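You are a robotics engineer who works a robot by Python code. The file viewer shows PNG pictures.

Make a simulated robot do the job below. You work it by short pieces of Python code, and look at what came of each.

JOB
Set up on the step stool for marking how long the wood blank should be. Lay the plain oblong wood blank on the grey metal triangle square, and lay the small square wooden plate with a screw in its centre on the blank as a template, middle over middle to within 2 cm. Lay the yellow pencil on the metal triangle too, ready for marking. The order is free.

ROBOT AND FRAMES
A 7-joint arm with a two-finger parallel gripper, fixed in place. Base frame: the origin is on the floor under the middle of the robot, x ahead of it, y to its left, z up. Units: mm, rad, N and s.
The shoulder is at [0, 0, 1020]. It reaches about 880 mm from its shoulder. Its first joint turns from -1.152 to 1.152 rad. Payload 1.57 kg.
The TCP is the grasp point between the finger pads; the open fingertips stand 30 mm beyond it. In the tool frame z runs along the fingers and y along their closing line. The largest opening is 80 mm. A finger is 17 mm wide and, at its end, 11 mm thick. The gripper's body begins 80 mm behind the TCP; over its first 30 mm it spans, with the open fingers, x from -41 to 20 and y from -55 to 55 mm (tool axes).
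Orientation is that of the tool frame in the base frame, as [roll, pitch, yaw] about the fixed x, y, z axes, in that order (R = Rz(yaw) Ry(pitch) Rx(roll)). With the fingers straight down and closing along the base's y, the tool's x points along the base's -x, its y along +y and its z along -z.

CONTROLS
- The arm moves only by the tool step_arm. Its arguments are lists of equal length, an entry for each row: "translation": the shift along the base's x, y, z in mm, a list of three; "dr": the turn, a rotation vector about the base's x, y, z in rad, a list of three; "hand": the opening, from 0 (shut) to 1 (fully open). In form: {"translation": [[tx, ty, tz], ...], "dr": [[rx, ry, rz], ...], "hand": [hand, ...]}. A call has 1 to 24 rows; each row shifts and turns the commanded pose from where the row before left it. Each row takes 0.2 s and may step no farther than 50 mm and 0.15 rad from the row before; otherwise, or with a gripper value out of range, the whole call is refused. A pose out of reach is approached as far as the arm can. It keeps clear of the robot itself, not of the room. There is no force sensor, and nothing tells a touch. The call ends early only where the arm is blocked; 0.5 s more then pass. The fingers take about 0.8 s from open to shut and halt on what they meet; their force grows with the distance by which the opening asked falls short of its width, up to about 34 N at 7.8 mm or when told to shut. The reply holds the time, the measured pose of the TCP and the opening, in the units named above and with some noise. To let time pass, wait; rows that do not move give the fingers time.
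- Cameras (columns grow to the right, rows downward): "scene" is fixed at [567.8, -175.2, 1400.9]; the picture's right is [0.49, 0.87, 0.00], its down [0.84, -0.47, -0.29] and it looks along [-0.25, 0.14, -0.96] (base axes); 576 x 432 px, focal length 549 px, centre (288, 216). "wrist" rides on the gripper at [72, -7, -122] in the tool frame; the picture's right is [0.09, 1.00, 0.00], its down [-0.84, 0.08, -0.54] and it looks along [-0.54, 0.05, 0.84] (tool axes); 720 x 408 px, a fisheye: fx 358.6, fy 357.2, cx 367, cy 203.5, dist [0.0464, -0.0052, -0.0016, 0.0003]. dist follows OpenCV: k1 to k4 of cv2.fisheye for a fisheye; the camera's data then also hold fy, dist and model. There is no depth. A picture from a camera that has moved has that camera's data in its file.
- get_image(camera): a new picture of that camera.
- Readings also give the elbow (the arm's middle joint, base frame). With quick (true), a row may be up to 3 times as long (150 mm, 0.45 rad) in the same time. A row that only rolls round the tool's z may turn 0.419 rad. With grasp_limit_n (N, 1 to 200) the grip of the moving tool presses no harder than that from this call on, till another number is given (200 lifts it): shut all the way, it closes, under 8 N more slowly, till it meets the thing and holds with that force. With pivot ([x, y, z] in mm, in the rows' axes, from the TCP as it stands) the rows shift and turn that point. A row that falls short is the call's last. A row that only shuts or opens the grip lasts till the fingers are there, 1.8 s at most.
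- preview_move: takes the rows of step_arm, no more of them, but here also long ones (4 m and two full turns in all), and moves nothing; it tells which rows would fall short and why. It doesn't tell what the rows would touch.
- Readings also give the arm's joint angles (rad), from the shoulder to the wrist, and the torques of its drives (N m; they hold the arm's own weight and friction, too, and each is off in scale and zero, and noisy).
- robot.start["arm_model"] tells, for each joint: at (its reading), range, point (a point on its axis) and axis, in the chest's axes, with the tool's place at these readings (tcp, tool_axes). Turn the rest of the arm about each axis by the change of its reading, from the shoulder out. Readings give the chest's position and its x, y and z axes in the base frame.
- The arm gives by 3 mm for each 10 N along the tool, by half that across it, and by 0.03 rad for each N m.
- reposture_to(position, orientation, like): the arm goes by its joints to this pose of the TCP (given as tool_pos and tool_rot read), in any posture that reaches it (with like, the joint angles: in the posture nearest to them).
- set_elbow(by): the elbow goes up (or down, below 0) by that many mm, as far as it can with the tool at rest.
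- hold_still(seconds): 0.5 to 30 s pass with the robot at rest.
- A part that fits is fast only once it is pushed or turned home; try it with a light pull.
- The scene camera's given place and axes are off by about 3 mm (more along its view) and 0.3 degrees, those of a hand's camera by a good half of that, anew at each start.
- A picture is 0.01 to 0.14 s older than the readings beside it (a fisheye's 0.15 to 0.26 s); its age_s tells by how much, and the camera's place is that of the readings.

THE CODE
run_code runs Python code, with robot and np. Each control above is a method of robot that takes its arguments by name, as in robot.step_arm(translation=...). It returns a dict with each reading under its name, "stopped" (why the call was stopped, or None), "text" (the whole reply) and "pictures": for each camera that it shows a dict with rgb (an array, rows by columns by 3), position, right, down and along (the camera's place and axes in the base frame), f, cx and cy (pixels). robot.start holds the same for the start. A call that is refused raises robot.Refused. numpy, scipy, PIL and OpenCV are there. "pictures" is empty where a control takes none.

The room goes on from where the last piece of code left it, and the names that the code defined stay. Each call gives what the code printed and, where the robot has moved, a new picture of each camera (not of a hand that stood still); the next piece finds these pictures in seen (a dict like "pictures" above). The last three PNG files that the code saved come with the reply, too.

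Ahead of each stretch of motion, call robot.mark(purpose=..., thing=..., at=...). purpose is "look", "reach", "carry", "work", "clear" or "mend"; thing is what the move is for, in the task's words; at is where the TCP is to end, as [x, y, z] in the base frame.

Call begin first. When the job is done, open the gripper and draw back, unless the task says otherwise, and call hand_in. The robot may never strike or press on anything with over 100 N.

Request:
begin()

```text
The code runs in /workdir/runs/start0.
time: 0.0
tool_pos: [343.8, 173.8, 759.5]
tool_rot: [3.14, 0.001, -3.141]
width: 80.0
joint angles: [-0.468, 0.567, 0.452, 1.819, 0.0, 0.304, 0.468]
joint torques: [-0.66, -9.17, -5.67, -3.15, 0.06, 0.18, -0.04]
elbow: [243.1, 122.9, 1249.8]
chest position: [-0.9, 1.0, 1019.5]
chest axes: [[1.0, 0.0002, 0.0], [-0.0002, 1.0, 0.0], [0.0, 0.0, 1.0]]
at 0 s; pictures: scene, wrist
```

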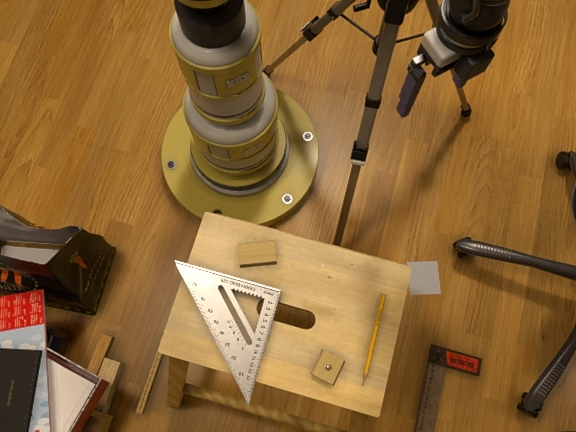

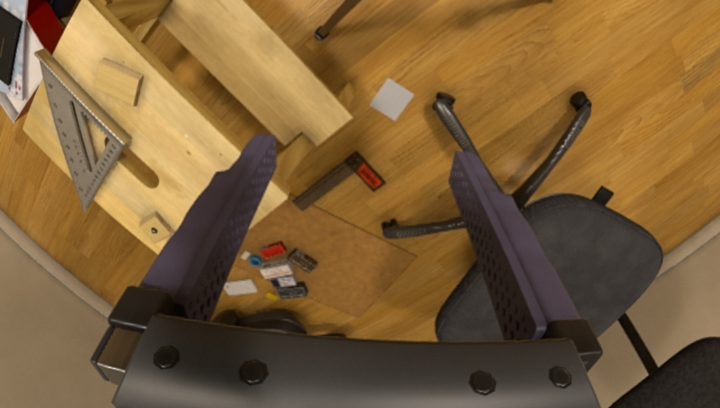

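```python
import numpy as np, cv2
from PIL import Image
S=robot.start
print(S.keys())
for k,v in S.items():
    if k not in('pictures',): print(k,v)
for c,p in S['pictures'].items():
    print(c,{k:(v if k!='rgb' else v.shape) for k,v in p.items()})
def crop(p,box,s,name):
    im=Image.fromarray(p['rgb']).crop(box); im=im.resize((im.width*s,im.height*s),Image.BICUBIC); im.save(name)
crop(S['pictures']['scene'],(150,200,430,432),4,'a.png')
crop(S['pictures']['wrist'],(0,0,300,280),4,'b.png')
```

```text
dict_keys(['stopped', 'text', 'time', 'tool_pos', 'tool_rot', 'width', 'joint angles', 'joint torques', 'elbow', 'chest position', 'chest axes', 'pictures', 'arm_model'])
stopped None
text time: 0.0
tool_pos: [343.8, 173.8, 759.5]
tool_rot: [3.14, 0.001, -3.141]
width: 80.0
joint angles: [-0.468, 0.567, 0.452, 1.819, 0.0, 0.304, 0.468]
joint torques: [-0.66, -9.17, -5.67, -3.15, 0.06, 0.18, -0.04]
elbow: [243.1, 122.9, 1249.8]
chest position: [-0.9, 1.0, 1019.5]
chest axes: [[1.0, 0.0002, 0.0], [-0.0002, 1.0, 0.0], [0.0, 0.0, 1.0]]
time 0.0
tool_pos [343.8, 173.8, 759.5]
tool_rot [3.14, 0.001, -3.141]
width 80.0
joint angles [-0.468, 0.567, 0.452, 1.819, 0.0, 0.304, 0.468]
joint torques [-0.66, -9.17, -5.67, -3.15, 0.06, 0.18, -0.04]
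elbow [243.1, 122.9, 1249.8]
chest position [-0.9, 1.0, 1019.5]
chest axes [[1.0, 0.0002, 0.0], [-0.0002, 1.0, 0.0], [0.0, 0.0, 1.0]]
arm_model {'at': [-0.46845, 0.56688, 0.45239, 1.81793, -0.00017, 0.30439, 0.46827], 'range': [[-1.11701, 1.11701], [-1.46608, 2.05949], [-0.45379, 1.65806], [0.03491, 2.56563], [-2.86234, 2.86234], [-2.00713, 2.00713], [-3.00197, 3.00197]], 'point': [[0.0, 0.0, -118.0], [0.0, 0.0, 0.0], [88.5, 44.8, 155.9], [242.4, 122.6, 228.3], [291.6, 147.6, 148.3], [344.5, 174.3, -40.1], [344.5, 174.3, -106.1]], 'axis': [[0.0, 0.0, -1.0], [-0.4515, 0.8923, 0.0], [-0.4515, 0.8923, 0.0], [-0.4515, 0.8923, 0.0], [0.2675, 0.1353, -0.954], [-0.4516, 0.8922, 0.0], [0.0, 0.0, -1.0]], 'slides': [False, False, False, False, False, False, False], 'tcp': [344.5, 174.3, -261.1], 'tool_axes': [[-1.0, -0.0002, 0.0], [-0.0002, 1.0, 0.0], [0.0, 0.0, -1.0]]}
scene {'position': array([ 567.8, -175.2, 1400.9]), 'right': array([0.4859, 0.874 , 0.    ]), 'down': array([ 0.837 , -0.4653, -0.2881]), 'along': array([-0.2518,  0.14  , -0.9576]), 'f': 548.8, 'cx': 288.0, 'cy': 216.0, 'age_s': 0.075, 'rgb': (432, 576, 3)}
wrist {'position': array([271.2, 167.9, 882. ]), 'right': array([-0.0925,  0.9957, -0.    ]), 'down': array([0.8364, 0.0777, 0.5425]), 'along': array([ 0.5402,  0.0501, -0.8401]), 'f': 358.6, 'cx': 367.0, 'cy': 203.5, 'fy': 357.2, 'dist': array([ 0.0464, -0.0052, -0.0016,  0.0003]), 'model': 'fisheye', 'age_s': 0.183, 'rgb': (408, 720, 3)}
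at 0 s; pictures: a.png, b.png
```

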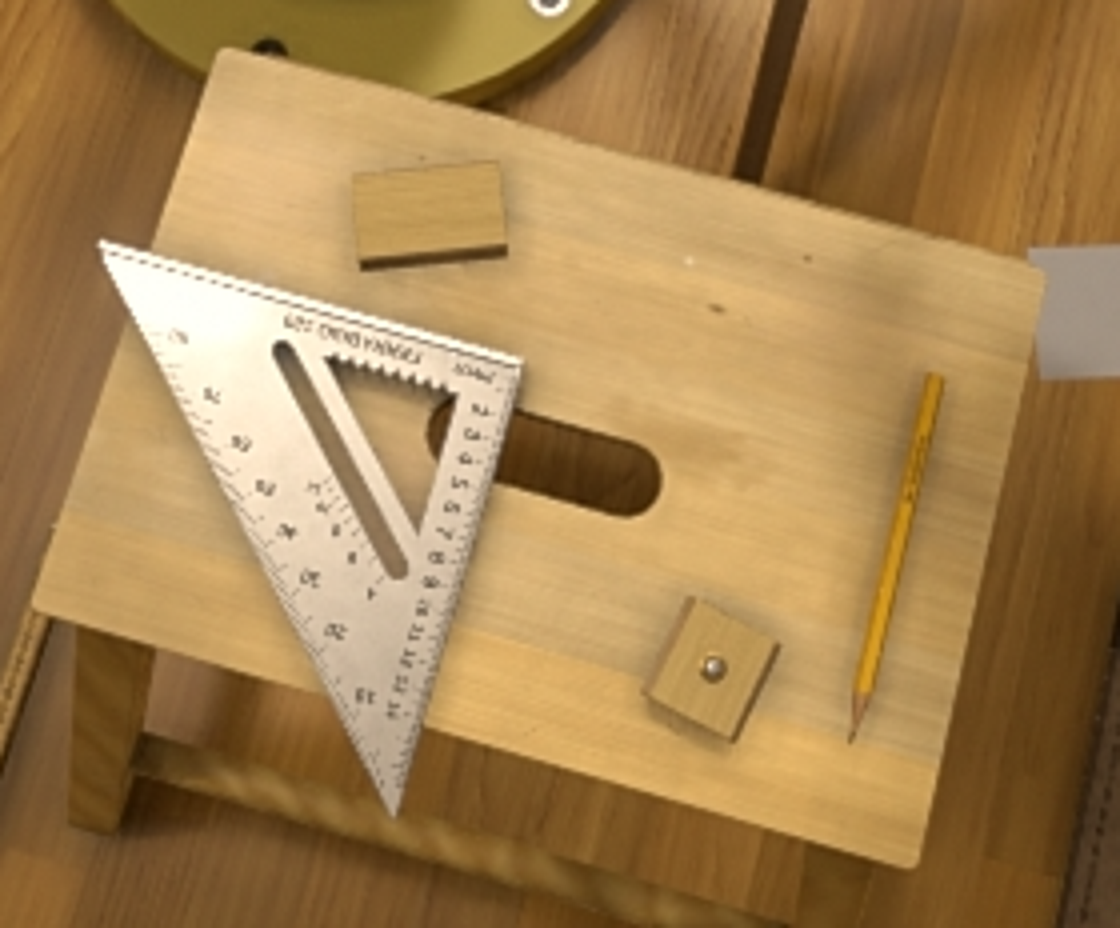

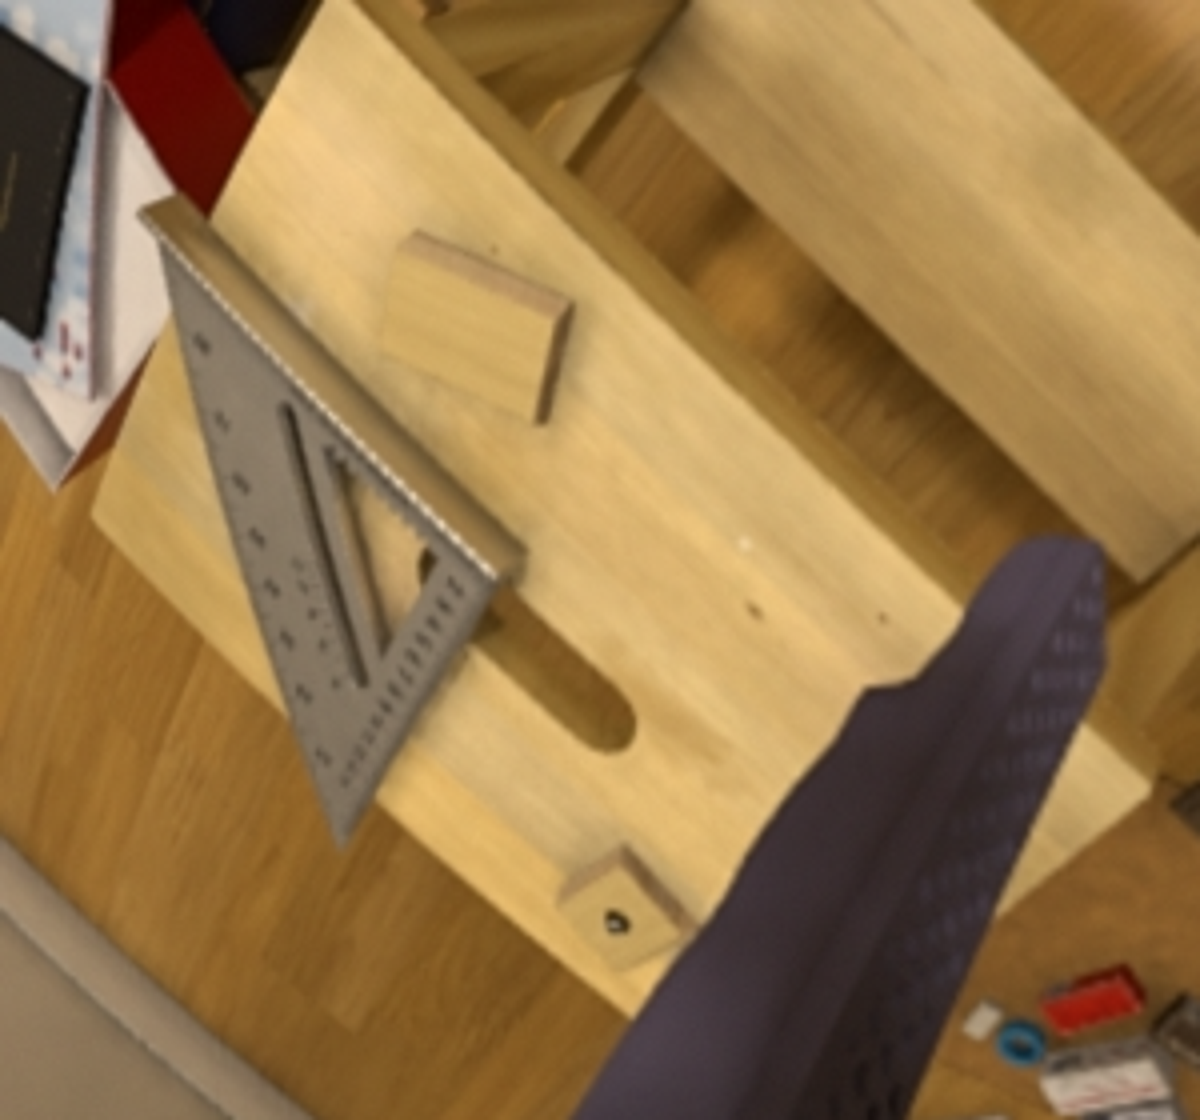

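```python
from scipy.spatial.transform import Rotation as Rot
def ray(p,u,v):
    if p.get('model')=='fisheye':
        x=(u-p['cx'])/p['f']; y=(v-p['cy'])/p['fy']; td=np.hypot(x,y); th=td; k=p['dist']
        for _ in range(20):
            th=td/(1+k[0]*th**2+k[1]*th**4+k[2]*th**6+k[3]*th**8)
        s=np.sin(th)/max(td,1e-9); d=np.array([x*s,y*s,np.cos(th)])
    else:
        d=np.array([(u-p['cx'])/p['f'],(v-p['cy'])/p['f'],1.])
    D=d[0]*np.array(p['right'])+d[1]*np.array(p['down'])+d[2]*np.array(p['along'])
    return np.array(p['position'],float),D/np.linalg.norm(D)
def proj(p,X):
    d=np.array(X,float)-p['position']; x,y,z=d@p['right'],d@p['down'],d@p['along']
    if p.get('model')=='fisheye':
        r=np.hypot(x,y); th=np.arctan2(r,z); k=p['dist']; td=th*(1+k[0]*th**2+k[1]*th**4+k[2]*th**6+k[3]*th**8)
        return np.array([p['cx']+p['f']*td*x/r,p['cy']+p['fy']*td*y/r])
    return np.array([p['cx']+p['f']*x/z,p['cy']+p['f']*y/z])
def onz(p,u,v,z):
    o,d=ray(p,u,v); return o+d*(z-o[2])/d[2]
def tri(*obs):
    A=np.zeros((3,3));b=np.zeros(3);R=[]
    for p,u,v in obs:
        o,d=ray(p,u,v); M=np.eye(3)-np.outer(d,d); A+=M;b+=M@o;R.append((o,M))
    X=np.linalg.solve(A,b); return X,[round(float(np.linalg.norm(M@(X-o))),1) for o,M in R]
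np.set_printoptions(precision=1,suppress=True)
sc0=S['pictures']['scene']; w0=S['pictures']['wrist']
A=lambda u,v:(sc0,150+u/4,200+v/4)
B=lambda u,v:(w0,u/4,v/4)
for n,a,b in [('tri fence far',(100,241),(140,213)),('tri pivot',(523,360),(497,580)),('tri tip',(394,818),(343,850)),
 ('stool FL',(33,606),(93,514)),('stool NR',(1046,268),(1152,792)),('white spot',(689,261),(745,543)),('knot',(716,308),(755,610)),('dot',(808,258),(883,618)),('dot2',(423,158),(495,249)),
 ('screw',(713,667),(617,922)),('blank c1',(352,175),(401,250)),('blank c2',(499,162),(556,322)),('blank c3',(507,245),(535,420)),('slot end',(399,578),(364,688)),('slot end2',(281,342),(288,403))]:
    print(n,*tri(A(*a),B(*b)))
```

```text
tri fence far [ 315.5 -243.7  524.3] [1.9, 1.9]
tri pivot [ 441.3 -116.7  525.7] [1.4, 1.4]
tri tip [ 569.1 -244.7  506.7] [0.9, 0.9]
stool FL [ 428.6 -333.4  503.2] [0.5, 0.5]
stool NR [510.   91.1 510.9] [1.2, 1.2]
white spot [435.4 -35.6 506.2] [0.9, 0.9]
knot [457.8 -35.7 506. ] [1.0, 1.0]
dot [458.1   8.  506.7] [0.7, 0.7]
dot2 [ 342.8 -111.3  505. ] [1.0, 1.0]
screw [ 579.9 -109.8  516.8] [0.5, 0.5]
blank c1 [ 338.3 -140.7  514.3] [2.1, 2.1]
blank c2 [362.8 -85.  516. ] [1.4, 1.4]
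blank c3 [394.1 -99.1 513.5] [0.7, 0.7]
slot end [ 491.3 -200.2  512. ] [1.5, 1.5]
slot end2 [ 385.4 -198.6  515.4] [1.0, 1.0]
at 0 s; pictures: none, as the robot has not moved
```

```python
def avg(cam,n=8):
    ps=[]
    for i in range(n):
        r=robot.get_image(camera=cam); ps.append(r['pictures'][cam])
    p=dict(ps[-1]); p['rgb']=np.mean([q['rgb'].astype(float) for q in ps],0).round().astype(np.uint8); return p
def projN(p,X):
    d=X-np.array(p['position']); x,y,z=d@p['right'],d@p['down'],d@p['along']
    if p.get('model')=='fisheye':
        r=np.hypot(x,y); th=np.arctan2(r,z); k=p['dist']; td=th*(1+k[0]*th**2+k[1]*th**4+k[2]*th**6+k[3]*th**8)
        return p['cx']+p['f']*td*x/r,p['cy']+p['fy']*td*y/r
    return p['cx']+p['f']*x/z,p['cy']+p['f']*y/z
def ortho(p,z,x0,x1,y0,y1,s,name=None,grid=20):
    # rows: x increasing downward, cols: y increasing to right
    xs=x0+(np.arange(int((x1-x0)*s))+.5)/s; ys=y0+(np.arange(int((y1-y0)*s))+.5)/s
    Y,X=np.meshgrid(ys,xs); Z=z(X,Y) if callable(z) else np.full_like(X,z)
    u,v=projN(p,np.stack([X,Y,Z],-1))
    im=cv2.remap(p['rgb'],(u-.5).astype(np.float32),(v-.5).astype(np.float32),cv2.INTER_CUBIC)
    if grid:
        ov=im.copy()
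        for x in range(int(np.ceil(x0/grid))*grid,int(x1),grid):
            r=int((x-x0)*s); cv2.line(ov,(0,r),(im.shape[1],r),(0,0,255),1)
        for y in range(int(np.ceil(y0/grid))*grid,int(y1),grid):
            c=int((y-y0)*s); cv2.line(ov,(c,0),(c,im.shape[0]),(0,0,255),1)
        im=cv2.addWeighted(im,.75,ov,.25,0)
        for x in range(int(np.ceil(x0/grid))*grid,int(x1),grid):
            cv2.putText(im,str(x),(2,int((x-x0)*s)-2),0,.4,(0,0,160),1)
        for y in range(int(np.ceil(y0/grid))*grid,int(y1),grid):
            cv2.putText(im,str(y),(int((y-y0)*s)+2,12),0,.4,(0,0,160),1)
    if name: Image.fromarray(im).save(name)
    return im
sc1=avg('scene'); w1=avg('wrist')
_=ortho(sc1,512,280,660,-340,100,2.6,'a.png')
_=ortho(w1,512,280,660,-340,100,2.6,'b.png')
crop(sc1,(300,280,400,400),9,'c.png')
```

```text
at 0 s; pictures: a.png, b.png, c.png
```

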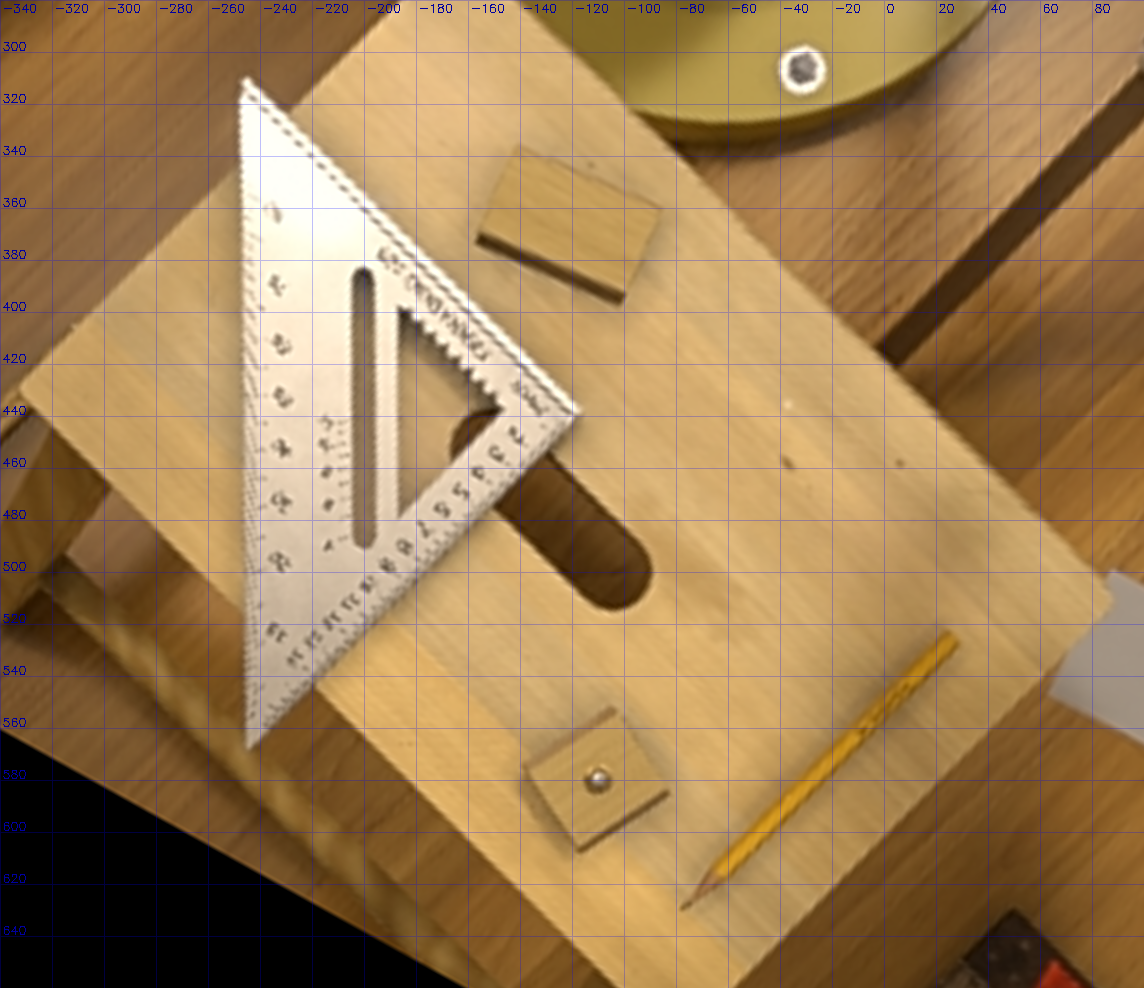

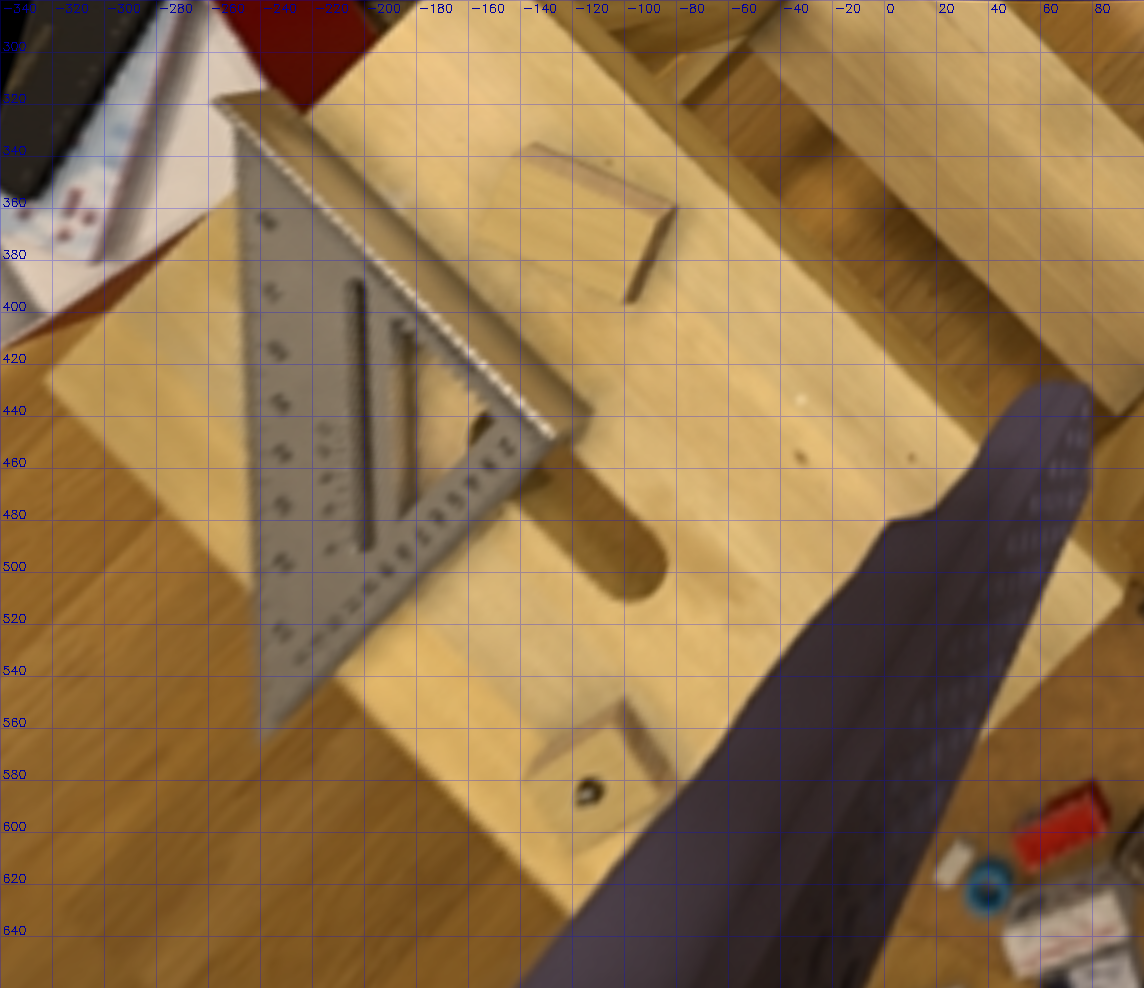

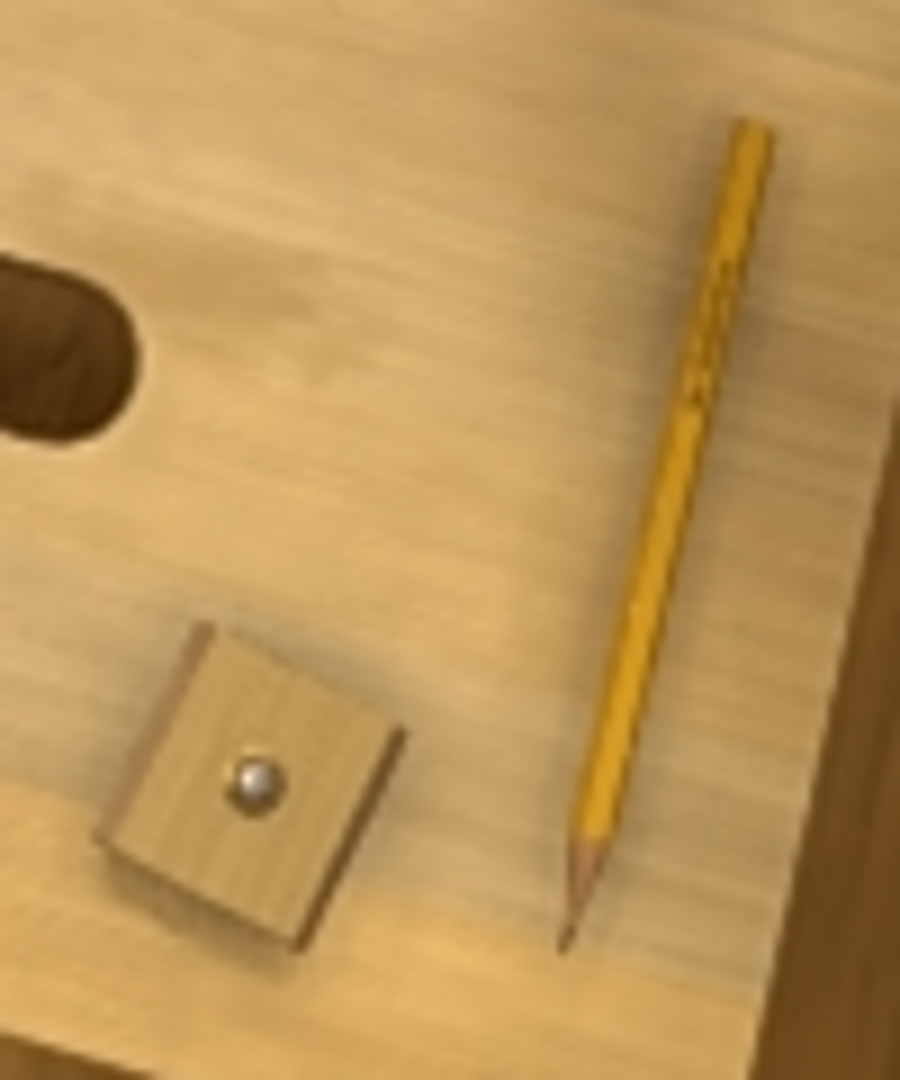

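```python
from scipy.spatial.transform import Slerp
R0=Rot.from_matrix(np.diag([-1.,1,-1]))
def ori(close_deg,tilt=None):
    R=Rot.from_euler('z',close_deg-90,degrees=True)*R0
    return (Rot.from_rotvec(tilt)*R) if tilt is not None else R
cmd={'p':np.array(S['tool_pos'],float),'R':Rot.from_euler('xyz',S['tool_rot']),'h':1.0}
def plan(pts,R=None,h=None,v=38,rot_span=(0,1),h_span=(0,1),blend=25,nmin=2):
    P=[cmd['p']]+[np.array(q,float) for q in pts]
    dense=[P[0]]
    for i in range(1,len(P)-1):
        a,b,c=P[i-1],P[i],P[i+1]; la,lc=np.linalg.norm(a-b),np.linalg.norm(c-b)
        ra=min(blend,la*(.5 if i>1 else .8)); rc=min(blend,lc*(.5 if i<len(P)-2 else .8))
        s=b+(a-b)/la*ra; e=b+(c-b)/lc*rc
        for t in np.linspace(0,1,15): dense.append((1-t)**2*s+2*t*(1-t)*b+t*t*e)
    dense.append(P[-1]); dense=np.array(dense)
    L=np.r_[0,np.cumsum(np.linalg.norm(np.diff(dense,axis=0),axis=1))]
    R=cmd['R'] if R is None else R; h=cmd['h'] if h is None else h
    rv=(R*cmd['R'].inv()).as_rotvec()
    def prof(t,a=.3):
        vm=1/(1-a); return np.where(t<a,vm*t*t/(2*a),np.where(t>1-a,1-vm*(1-t)**2/(2*a),vm*(t-a/2)))
    for n in range(nmin,60):
        s=prof(np.linspace(0,1,n+1))
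        X=np.stack([np.interp(s*L[-1],L,dense[:,k]) for k in range(3)],1) if L[-1]>0 else np.tile(P[0],(n+1,1))
        fr=np.clip((s-rot_span[0])/(rot_span[1]-rot_span[0]),0,1); fh=np.clip((s-h_span[0])/(h_span[1]-h_span[0]),0,1)
        T=np.diff(X,axis=0); D=np.diff(fr)[:,None]*rv
        if np.linalg.norm(T,axis=1).max()<=v and np.linalg.norm(D,axis=1).max()<=.145: break
    H=cmd['h']+(h-cmd['h'])*fh[1:]
    return dict(translation=T.tolist(),dr=D.tolist(),hand=[float(x) for x in H]),(P[-1],R,h)
def show(r):
    Rm=Rot.from_euler('xyz',r['tool_rot'])
    print('t',r['time'],'pos',r['tool_pos'],'cmd',cmd['p'],'rot err(mrad)',(Rm*cmd['R'].inv()).as_rotvec()*1000,'w',r['width'],'stopped',r['stopped']); print(' q',r['joint angles'],'tau',r['joint torques'])
def go(pts,R=None,h=None,limit=None,**k):
    rows,(p,R,h)=plan(pts,R,h,**k); n=len(rows['hand']); assert n<=24,n
    if limit: rows['grasp_limit_n']=limit
    r=robot.step_arm(**rows); cmd.update(p=p,R=R,h=h); print(n,'rows'); show(r); return r
def prev(pts,R=None,h=None,**k):
    rows,_=plan(pts,R,h,**k); print(len(rows['hand']),robot.preview_move(**rows)['text'])
prev([(366,-120,600)],ori(156),.72,v=45)
robot.mark(purpose='reach',thing='wood blank',at=[366,-120,537])
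r=go([(366,-120,600)],ori(156),.72,v=45)
```

```text
12 every row is in reach
12 rows
t 2.9 pos [366.8, -119.4, 599.1] cmd [ 366. -120.  600.] rot err(mrad) [-2.1  2.7 -3.3] w 57.6 stopped None
 q [0.314, 1.035, 0.407, 1.66, -0.066, 0.042, -1.396] tau [-0.47, -11.12, -4.7, -2.31, -0.02, 0.22, 0.01]
at 3 s; pictures: scene, wrist
```

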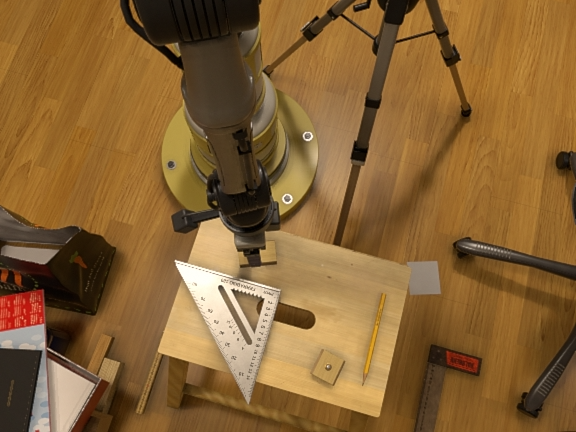

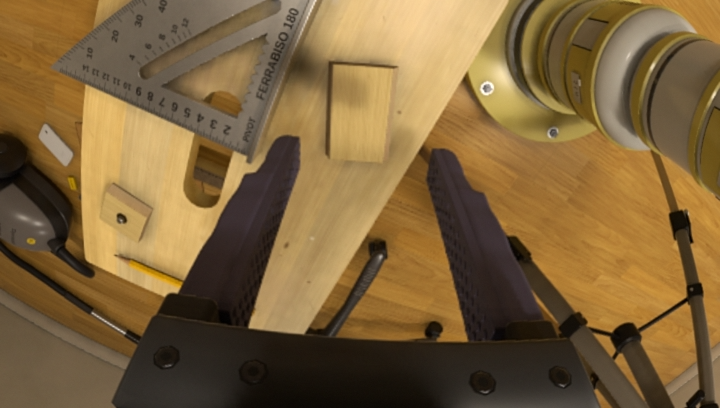

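```python
w2=avg('wrist')
crop(w2,(260,30,470,200),5,'a.png')
crop(w2,(40,0,330,300),4,'b.png')
_=ortho(w2,514,300,460,-200,-40,6,'c.png',grid=10)
print(w2['position'])
```

```text
[ 342.4 -188.5  722. ]
at 3 s; pictures: a.png, b.png, c.png
```

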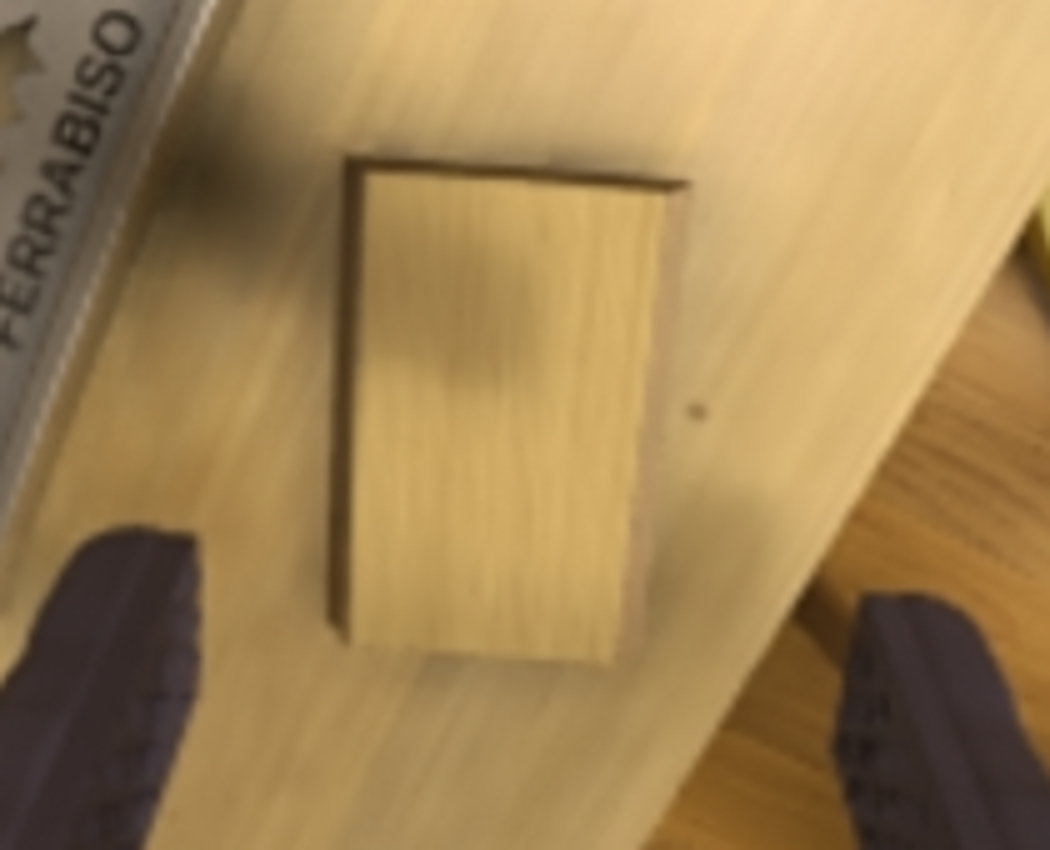

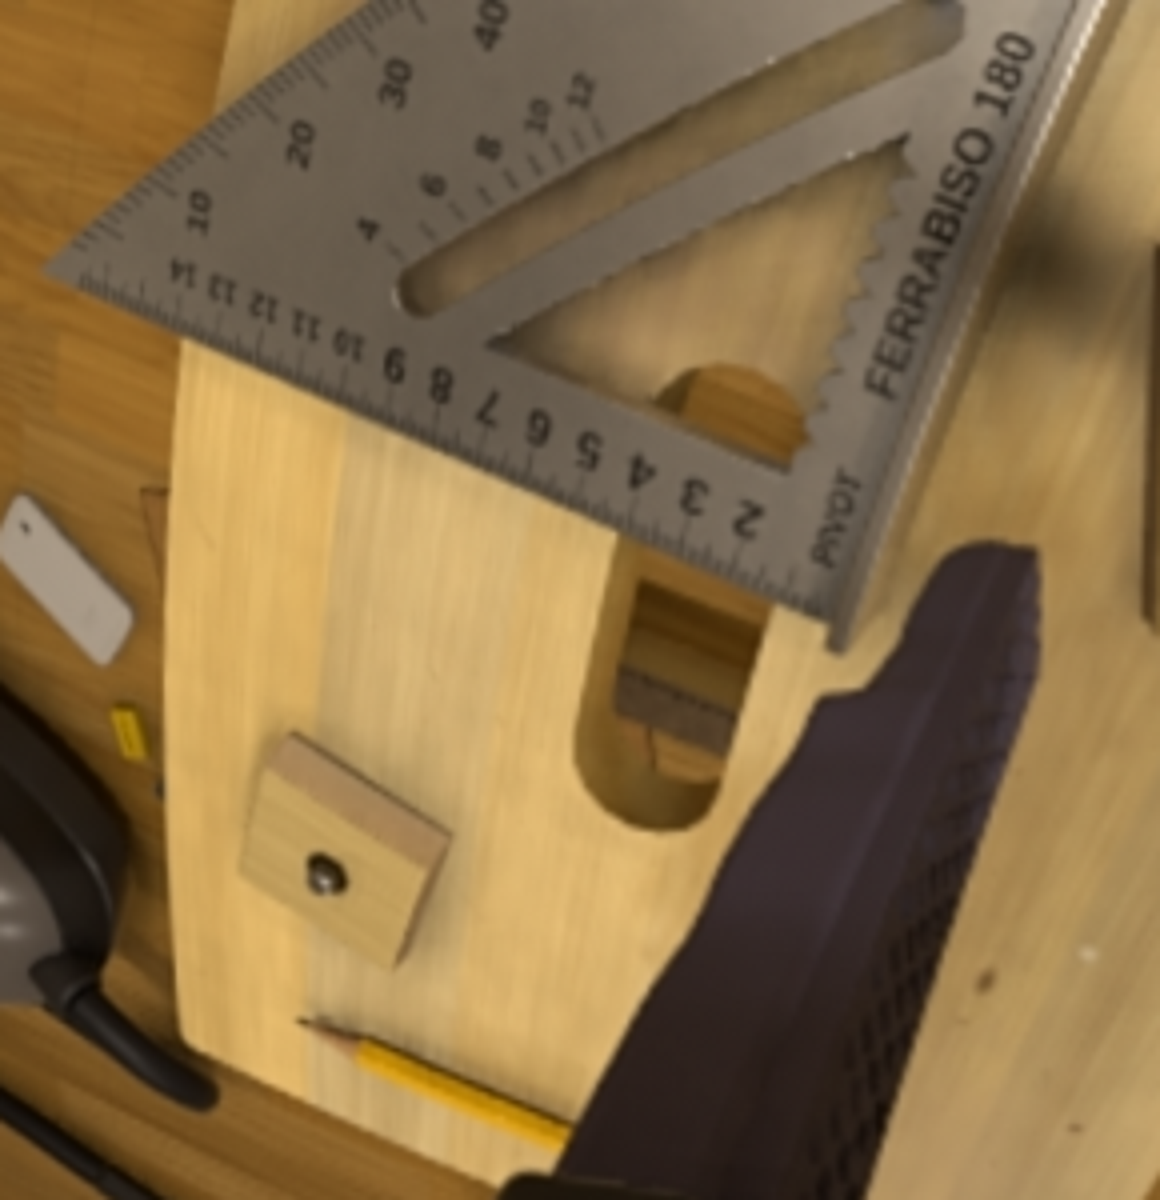

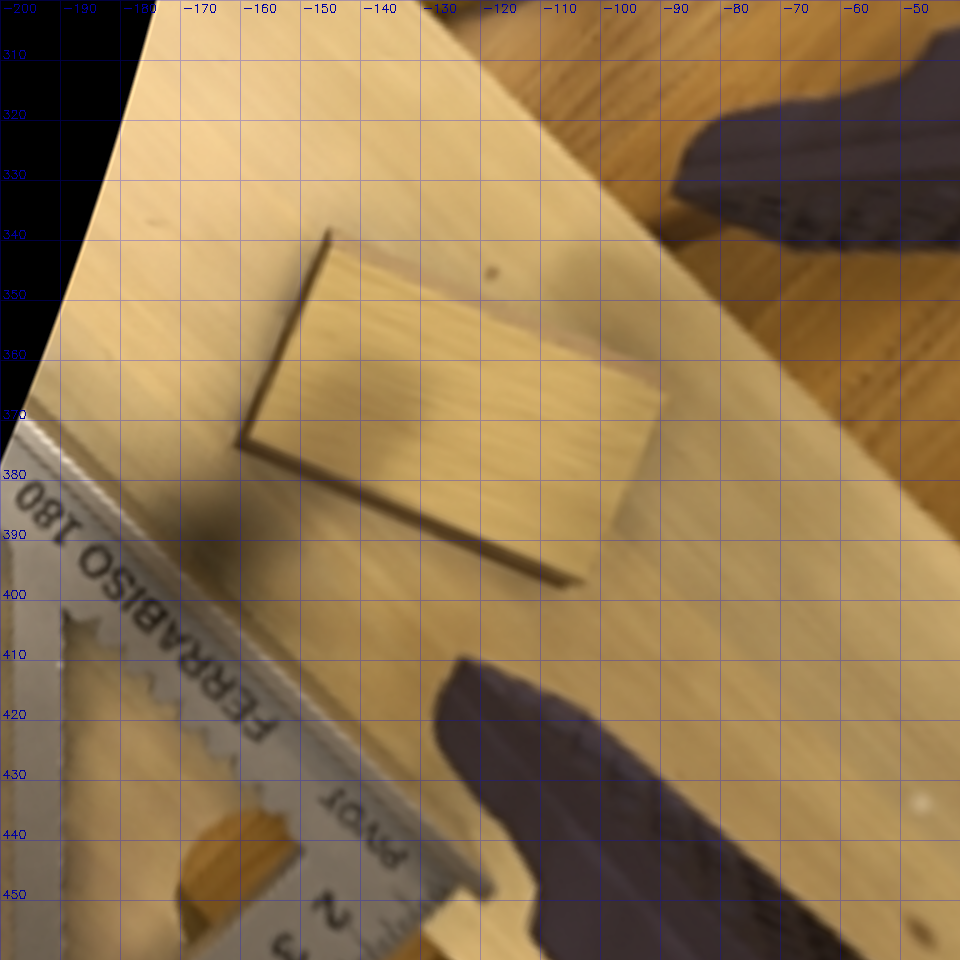

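```python
C=lambda u,v:(w2,260+u/5,30+v/5)
D=lambda u,v:(w2,40+u/4,v/4)
def blob(p,u,v,sgn=-1,r=2):
    g=cv2.cvtColor(p['rgb'],cv2.COLOR_RGB2LAB).astype(float); g=g[...,0] if sgn<0 else p['rgb'][...,2].astype(float)
    d=sgn*(g-cv2.medianBlur(g.astype(np.uint8),9))
    iu,iv=int(u),int(v); W=d[iv-r:iv+r+1,iu-r:iu+r+1].clip(0); W=(W-W.max()*.3).clip(0)
    vv,uu=np.mgrid[iv-r:iv+r+1,iu-r:iu+r+1]
    return p,(W*uu).sum()/W.sum()+.5,(W*vv).sum()/W.sum()+.5
A1=lambda u,v:(sc1,150+u/4,200+v/4); B1=lambda u,v:(w1,u/4,v/4)
F={}
for n,a,b,c,s in [('white',(689,261),(745,543),D(1088,953),1),('knot',(716,308),(755,610),D(987,980),-1),('dot',(808,258),(883,618),D(1075,1128),-1),('dot2',(423,158),(495,249),C(697,411),-1)]:
    o=[blob(*A1(*a),s),blob(*B1(*b),s),blob(*c,s)]; F[n]=o
    print(n,*tri(*o),'| ww',*tri(o[1],o[2]),'| s-w2',*tri(o[0],o[2]))
for n,o in [('top -x-y',[A1(356,178),B1(401,250),C(665,192)]),('top -x+y',[A1(499,166),B1(556,322),C(613,662)]),('top +x+y',[A1(507,245),B1(535,420),C(349,645)]),('top +x-y',[A1(361,257),C(366,172)]),
 ('bot -x-y',[A1(352,175),B1(418,230),C(692,182)]),('bot -x+y',[A1(499,162),B1(574,300),C(640,640)]),('bot +x+y',[A1(508,257),B1(546,424),C(328,625)]),('bot +x-y',[A1(361,271),C(345,155)]),
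 ('screw',[A1(713,667),B1(617,922),D(326,874)]),('tip',[A1(394,818),B1(343,850),D(42,271)]),('pivot',[A1(523,360),B1(497,580),D(842,652)]),
 ('cut a',[A1(327,357),D(909,132)]),('cut b',[A1(459,394),D(790,472)]),('cut c',[A1(420,541),D(485,346)]),('pencil tip',[A1(850,743),D(298,1021)]),
 ('n40',[A1(287,530),B1(270,590),D(491,25)]),('n30',[A1(310,578),B1(287,637),D(396,83)]),('n20',[A1(335,631),B1(303,693),D(301,144)]),('n10',[A1(365,696),B1(322,757),D(199,213)])]:
    F[n]=o; print(n,*tri(*o))
crop(w1,(85,45,155,115),14,'a.png'); crop(sc1,(228,230,288,278),16,'b.png')
```

```text
white [436.8 -37.  503.7] [2.8, 0.9, 2.7] | ww [439.  -37.8 501.2] [0.5, 0.5] | s-w2 [436.3 -37.9 505.1] [2.7, 2.7]
knot [459.6 -37.2 503.8] [2.7, 0.9, 2.7] | ww [461.9 -37.9 501.3] [0.5, 0.5] | s-w2 [459.  -38.1 505.2] [2.6, 2.6]
dot [459.8   6.5 503.5] [2.8, 0.8, 2.7] | ww [462.    5.9 501.2] [0.4, 0.4] | s-w2 [459.3   5.8 504.2] [2.7, 2.7]
dot2 [ 344.1 -113.   503.1] [2.2, 0.3, 2.1] | ww [ 345.2 -113.8  501.4] [0.6, 0.6] | s-w2 [ 344.3 -113.5  505.5] [2.1, 2.1]
top -x-y [ 339.9 -142.4  511.4] [2.8, 0.9, 2.5]
top -x+y [364.4 -87.  512.5] [2.2, 0.7, 1.9]
top +x+y [ 395.3 -100.3  512.3] [2.2, 0.7, 2.5]
top +x-y [ 371.1 -157.   520.4] [2.6, 2.6]
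bot -x-y [ 335.9 -141.8  503. ] [2.5, 0.9, 2.1]
bot -x+y [360.6 -85.2 504. ] [1.9, 0.3, 2.0]
bot +x+y [ 398.7 -101.5  505.6] [2.1, 0.8, 2.3]
bot +x-y [ 374.2 -159.   511.8] [2.0, 2.0]
screw [ 581.  -111.8  514.4] [2.3, 1.3, 2.7]
tip [ 569.3 -245.8  506.4] [1.1, 1.4, 1.6]
pivot [ 442.2 -118.7  523.5] [2.7, 1.6, 2.6]
cut a [ 399.8 -187.6  519.5] [2.0, 2.0]
cut b [ 439. -148.  518.] [2.0, 2.0]
cut c [ 481.5 -188.1  512.3] [1.0, 1.0]
pencil tip [630.7 -78.8 506.7] [1.7, 1.7]
n40 [ 453.4 -231.5  514.5] [1.2, 1.3, 1.4]
n30 [ 473.8 -232.3  512. ] [1.0, 1.1, 1.6]
n20 [ 496.4 -233.2  511.3] [0.9, 1.0, 1.4]
n10 [ 523.7 -234.4  510.5] [0.8, 0.9, 1.2]
at 3 s; pictures: a.png, b.png
```

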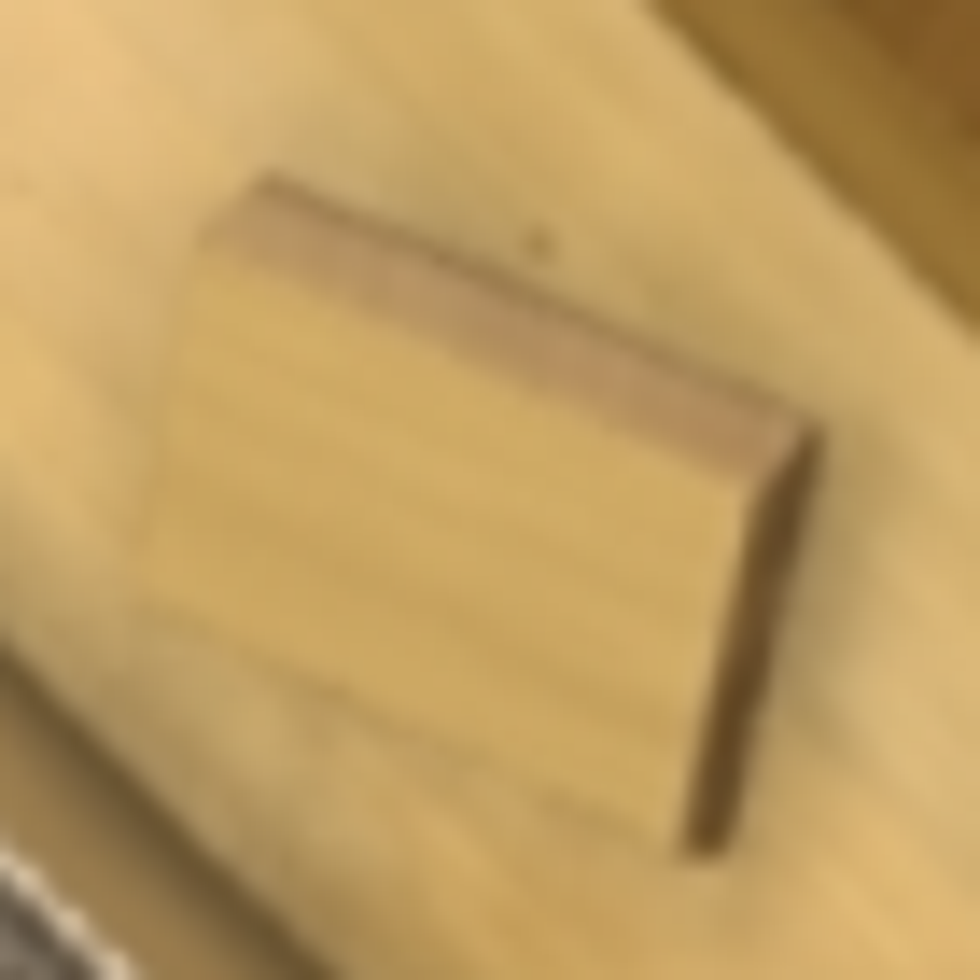

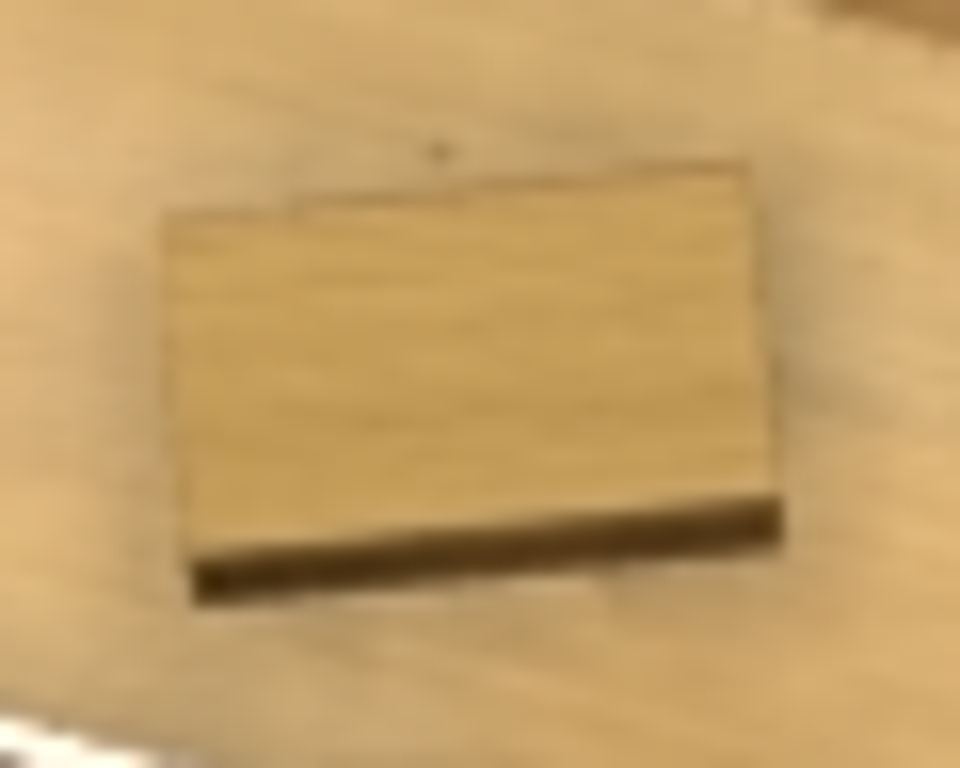

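```python
from scipy.optimize import least_squares
Rc_tool=np.array([[0.0925,0.9957,0],[-0.8364,0.0777,-0.5425],[-0.5402,0.0501,0.8401]])
def adj(p,x,extra=None):
    q=dict(p); M=np.array([p['right'],p['down'],p['along']])
    dx=x[6:12] if p.get('model')=='fisheye' else x[0:6]
    if extra is not None: dx=dx+extra
    q['position']=np.array(p['position'])+dx[:3]@M
    M2=Rot.from_rotvec(dx[3:6]*1e-3).as_matrix().T@M
    q['right'],q['down'],q['along']=M2; return q
def key(p): return tuple(np.round(np.array(p['position'])/8).astype(int))
def BA(F,flat,views,verbose=True):
    names=list(F); X0=np.array([tri(*F[n])[0] for n in names]); nv=len(views)
    def vi(p):
        for i,v in enumerate(views):
            if v is p: return i
        return None
    def res(x):
        cams={id(v):adj(v,x,x[13+6*i:19+6*i]) for i,v in enumerate(views)}
        s=adj(sc1,x); X=x[13+6*nv:].reshape(-1,3); r=[]
        for n,P in zip(names,X):
            for p,u,v in F[n]:
                q=cams.get(id(p),s); r+=list((proj(q,P)-[u,v])/(.25 if n in flat else .5))
            if n in flat: r.append((P[2]-x[12])/.1)
        r+=list(x[:6]/[2.5,2.5,4,4,4,4])+list(x[6:12]/[1.5,1.5,2,2.5,2.5,2.5])+list(x[13:13+6*nv]/np.tile([.5,.5,.5,2,2,2],nv))
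        return np.array(r)
    x0=np.r_[np.zeros(12),502,np.zeros(6*nv),X0.ravel()]
    o=least_squares(res,x0,loss='soft_l1'); x=o.x
    cov=np.linalg.inv(o.jac.T@o.jac)
    print('scene',x[:6],'wrist',x[6:12],'zs',x[12],'+-',cov[12,12]**.5,'cost',o.cost)
    X=dict(zip(names,x[13+6*nv:].reshape(-1,3)))
    if verbose:
        for n in names: print(n,X[n])
    return x,X
xb,X=BA(F,['white','knot','dot','dot2'],[w1,w2])
# fingertips in the wrist picture
Rt=Rot.from_euler('xyz',r['tool_rot']); tp=np.array(r['tool_pos'])
for sy in(-1,1):
    for xx in (-8.5,0,8.5):
        print(sy,xx,(proj(w2,tp+Rt.apply([xx,sy*28.8,30]))-[260,30])*5,(proj(adj(w2,xb),tp+Rt.apply([xx,sy*28.8,30]))-[260,30])*5)
```

```text
scene [ 0.5  1.7 -3.5 -2.8  0.7  1.3] wrist [ 0.7  0.2  0.7  0.2  0.5 -0.7] zs 500.6191350750574 +- 2.2225457550044503 cost 16.302635438559154
white [438.9 -36.6 500.6]
knot [461.9 -36.6 500.6]
dot [461.9   7.2 500.6]
dot2 [ 345.3 -112.9  500.6]
top -x-y [ 340.8 -143.   508. ]
top -x+y [365.6 -86.7 510.1]
top +x+y [ 397.2 -100.1  509.7]
top +x-y [ 372.9 -157.1  509.8]
bot -x-y [ 337.1 -141.8  500.2]
bot -x+y [361.8 -84.8 501.9]
bot +x+y [ 400.5 -101.1  502.9]
bot +x-y [ 375.8 -158.8  501.1]
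screw [ 584.8 -112.   510.5]
tip [ 573.4 -247.5  502. ]
pivot [ 444.5 -118.9  519.6]
cut a [ 402.  -188.7  509.7]
cut b [ 442.1 -147.8  510.8]
cut c [ 485.4 -188.2  505.3]
pencil tip [635.6 -77.7 502.6]
n40 [ 456.1 -233.   509.6]
n30 [ 476.9 -233.7  507.6]
n20 [ 499.7 -234.5  506.7]
n10 [ 527.3 -235.7  505.8]
-1 -8.5 [222.1 703.8] [213.2 701. ]
-1 0 [222.7 624.7] [213.7 621.6]
-1 8.5 [223.7 542. ] [214.5 538.5]
1 -8.5 [811.7 751.2] [805.3 748.9]
1 0 [826.5 674.3] [820.  671.6]
1 8.5 [841.6 593.9] [835.1 590.9]
at 3 s; pictures: none, as the robot has not moved
```

```python
def rows_to(poses,limit=None):
    T=[];Dr=[];H=[];p=cmd['p'];R=cmd['R']
    for q,Rq,h in poses:
        q=np.array(q,float); T.append((q-p).tolist()); Dr.append((Rq*R.inv()).as_rotvec().tolist()); H.append(float(h)); p,R=q,Rq
    kw=dict(translation=T,dr=Dr,hand=H)
    return kw,(p,R,H[-1])
def run(poses,limit=None):
    kw,(p,R,h)=rows_to(poses)
    if limit: kw['grasp_limit_n']=limit
    r=robot.step_arm(**kw); cmd.update(p=p,R=R,h=h); show(r); return r
ang=156-np.cumsum([5,8.4,8.4,8.4,8.4,8.4,8.4,8.4,8.4,8.4,6,2.7,0,0])
zs=[598,594,589,584,579,574,569,564,559,554,548,542,536.5,534]
poses=[]
for i,(a,z) in enumerate(zip(ang,zs)):
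    f=min(1,(i+1)/9); poses.append(((366+2.3*f,-120-1.9*f,z),ori(a),min(1,.72+.28*(i+1)/7)))
print(ang[-1],robot.preview_move(**rows_to(poses)[0])['text'])
robot.mark(purpose='reach',thing='wood blank',at=[368.3,-121.9,534])
r=run(poses)
w3=avg('wrist'); crop(w3,(220,60,520,260),4,'a.png')
```

```text
66.69999999999999 every row is in reach
t 6.0 pos [370.1, -122.9, 533.2] cmd [ 368.3 -121.9  534. ] rot err(mrad) [1.3 1.6 0.1] w 79.9 stopped None
 q [0.319, 1.145, 0.56, 1.388, -0.007, 0.051, 0.094] tau [-0.37, -10.83, -4.91, -2.07, 0.08, 0.19, -0.09]
at 6 s; pictures: scene, wrist, a.png
```

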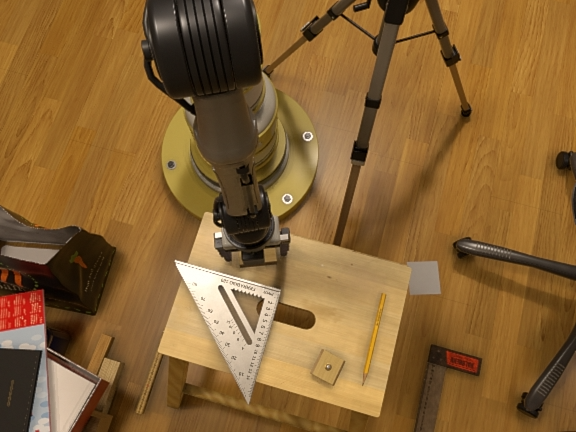

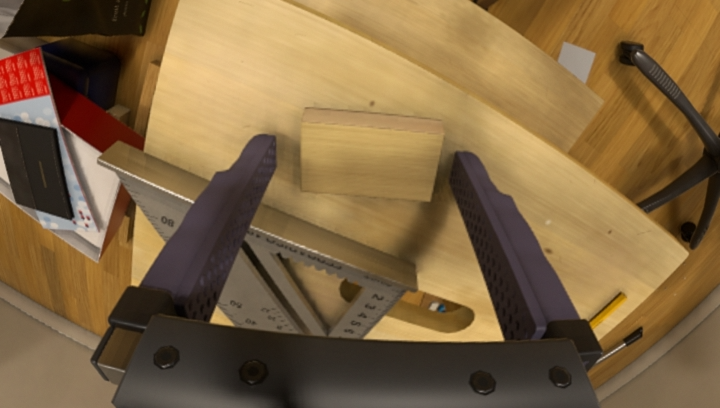

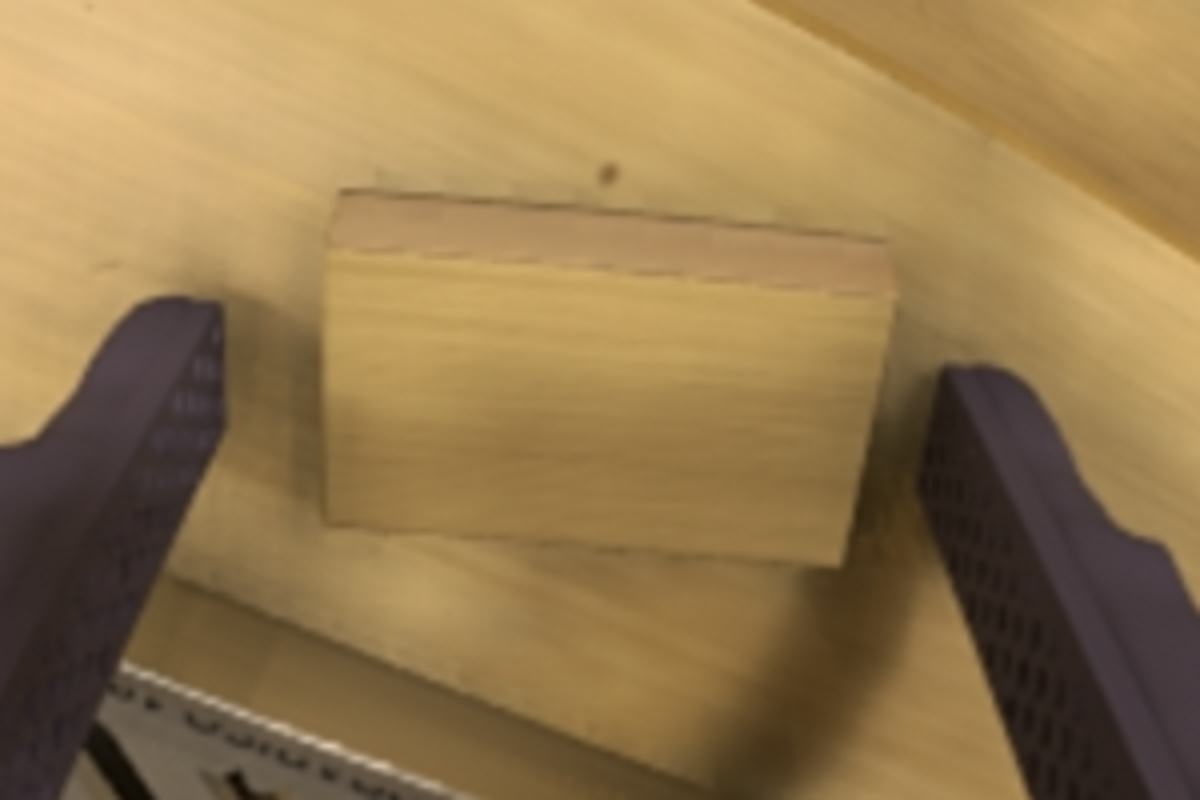

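```python
E=lambda u,v:(w3,220+u/4,60+v/4)
F['dot2'].append(blob(*E(608,174),-1,3)); F['white'].append(blob(w3,548,222,1)); F['knot'].append(blob(w3,538,246,-1)); F['dot'].append(blob(w3,609,232,-1))
F['top -x-y'].append(E(328,246)); F['top -x+y'].append(E(896,295)); F['top +x+y'].append(E(842,567)); F['top +x-y'].append(E(325,522)); F['bot -x-y'].append(E(341,190)); F['bot -x+y'].append(E(888,240))
xb,X=BA(F,['white','knot','dot','dot2'],[w1,w2,w3])
crop(w3,(500,180,700,350),5,'a.png')
print([robot.get_image(camera='scene')['tool_pos'] for i in range(4)])
```

```text
scene [ 0.6  2.  -2.8 -3.4  0.8  0.5] wrist [-0.2  0.3  0.7 -0.4  0.5 -1.7] zs 501.2372303531626 +- 2.029745504885394 cost 80.66210328832446
white [439.7 -36.9 501.2]
knot [462.5 -37.2 501.2]
dot [462.7   6.9 501.3]
dot2 [ 346.3 -113.2  501.2]
top -x-y [ 341.9 -143.6  509.5]
top -x+y [366.3 -86.7 510. ]
top +x+y [ 398.2 -100.4  510.7]
top +x-y [ 373.8 -157.3  510. ]
bot -x-y [ 338.4 -142.1  501.2]
bot -x+y [362.7 -85.3 502.3]
bot +x+y [ 401.4 -101.4  503.5]
bot +x-y [ 376.8 -159.   501.8]
screw [ 585.4 -112.1  511.2]
tip [ 574.2 -247.3  502.8]
pivot [ 445.3 -119.1  520.2]
cut a [ 403.  -188.8  510.4]
cut b [ 443.  -147.9  511.5]
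cut c [ 486.2 -188.3  505.9]
pencil tip [636.  -77.8 503.4]
n40 [ 457.  -233.   510.3]
n30 [ 477.8 -233.7  508.3]
n20 [ 500.5 -234.5  507.4]
n10 [ 528.  -235.7  506.5]
Traceback (most recent call last):
  File "code9", line 7, in <module>
    print([robot.get_image(camera='scene')['tool_pos'] for i in range(4)])
           ~~~~~~~~~~~~~~~~~~~~~~~~~~~~~~~^^^^^^^^^^^^
KeyError: 'tool_pos'
at 6 s; pictures: a.png
```

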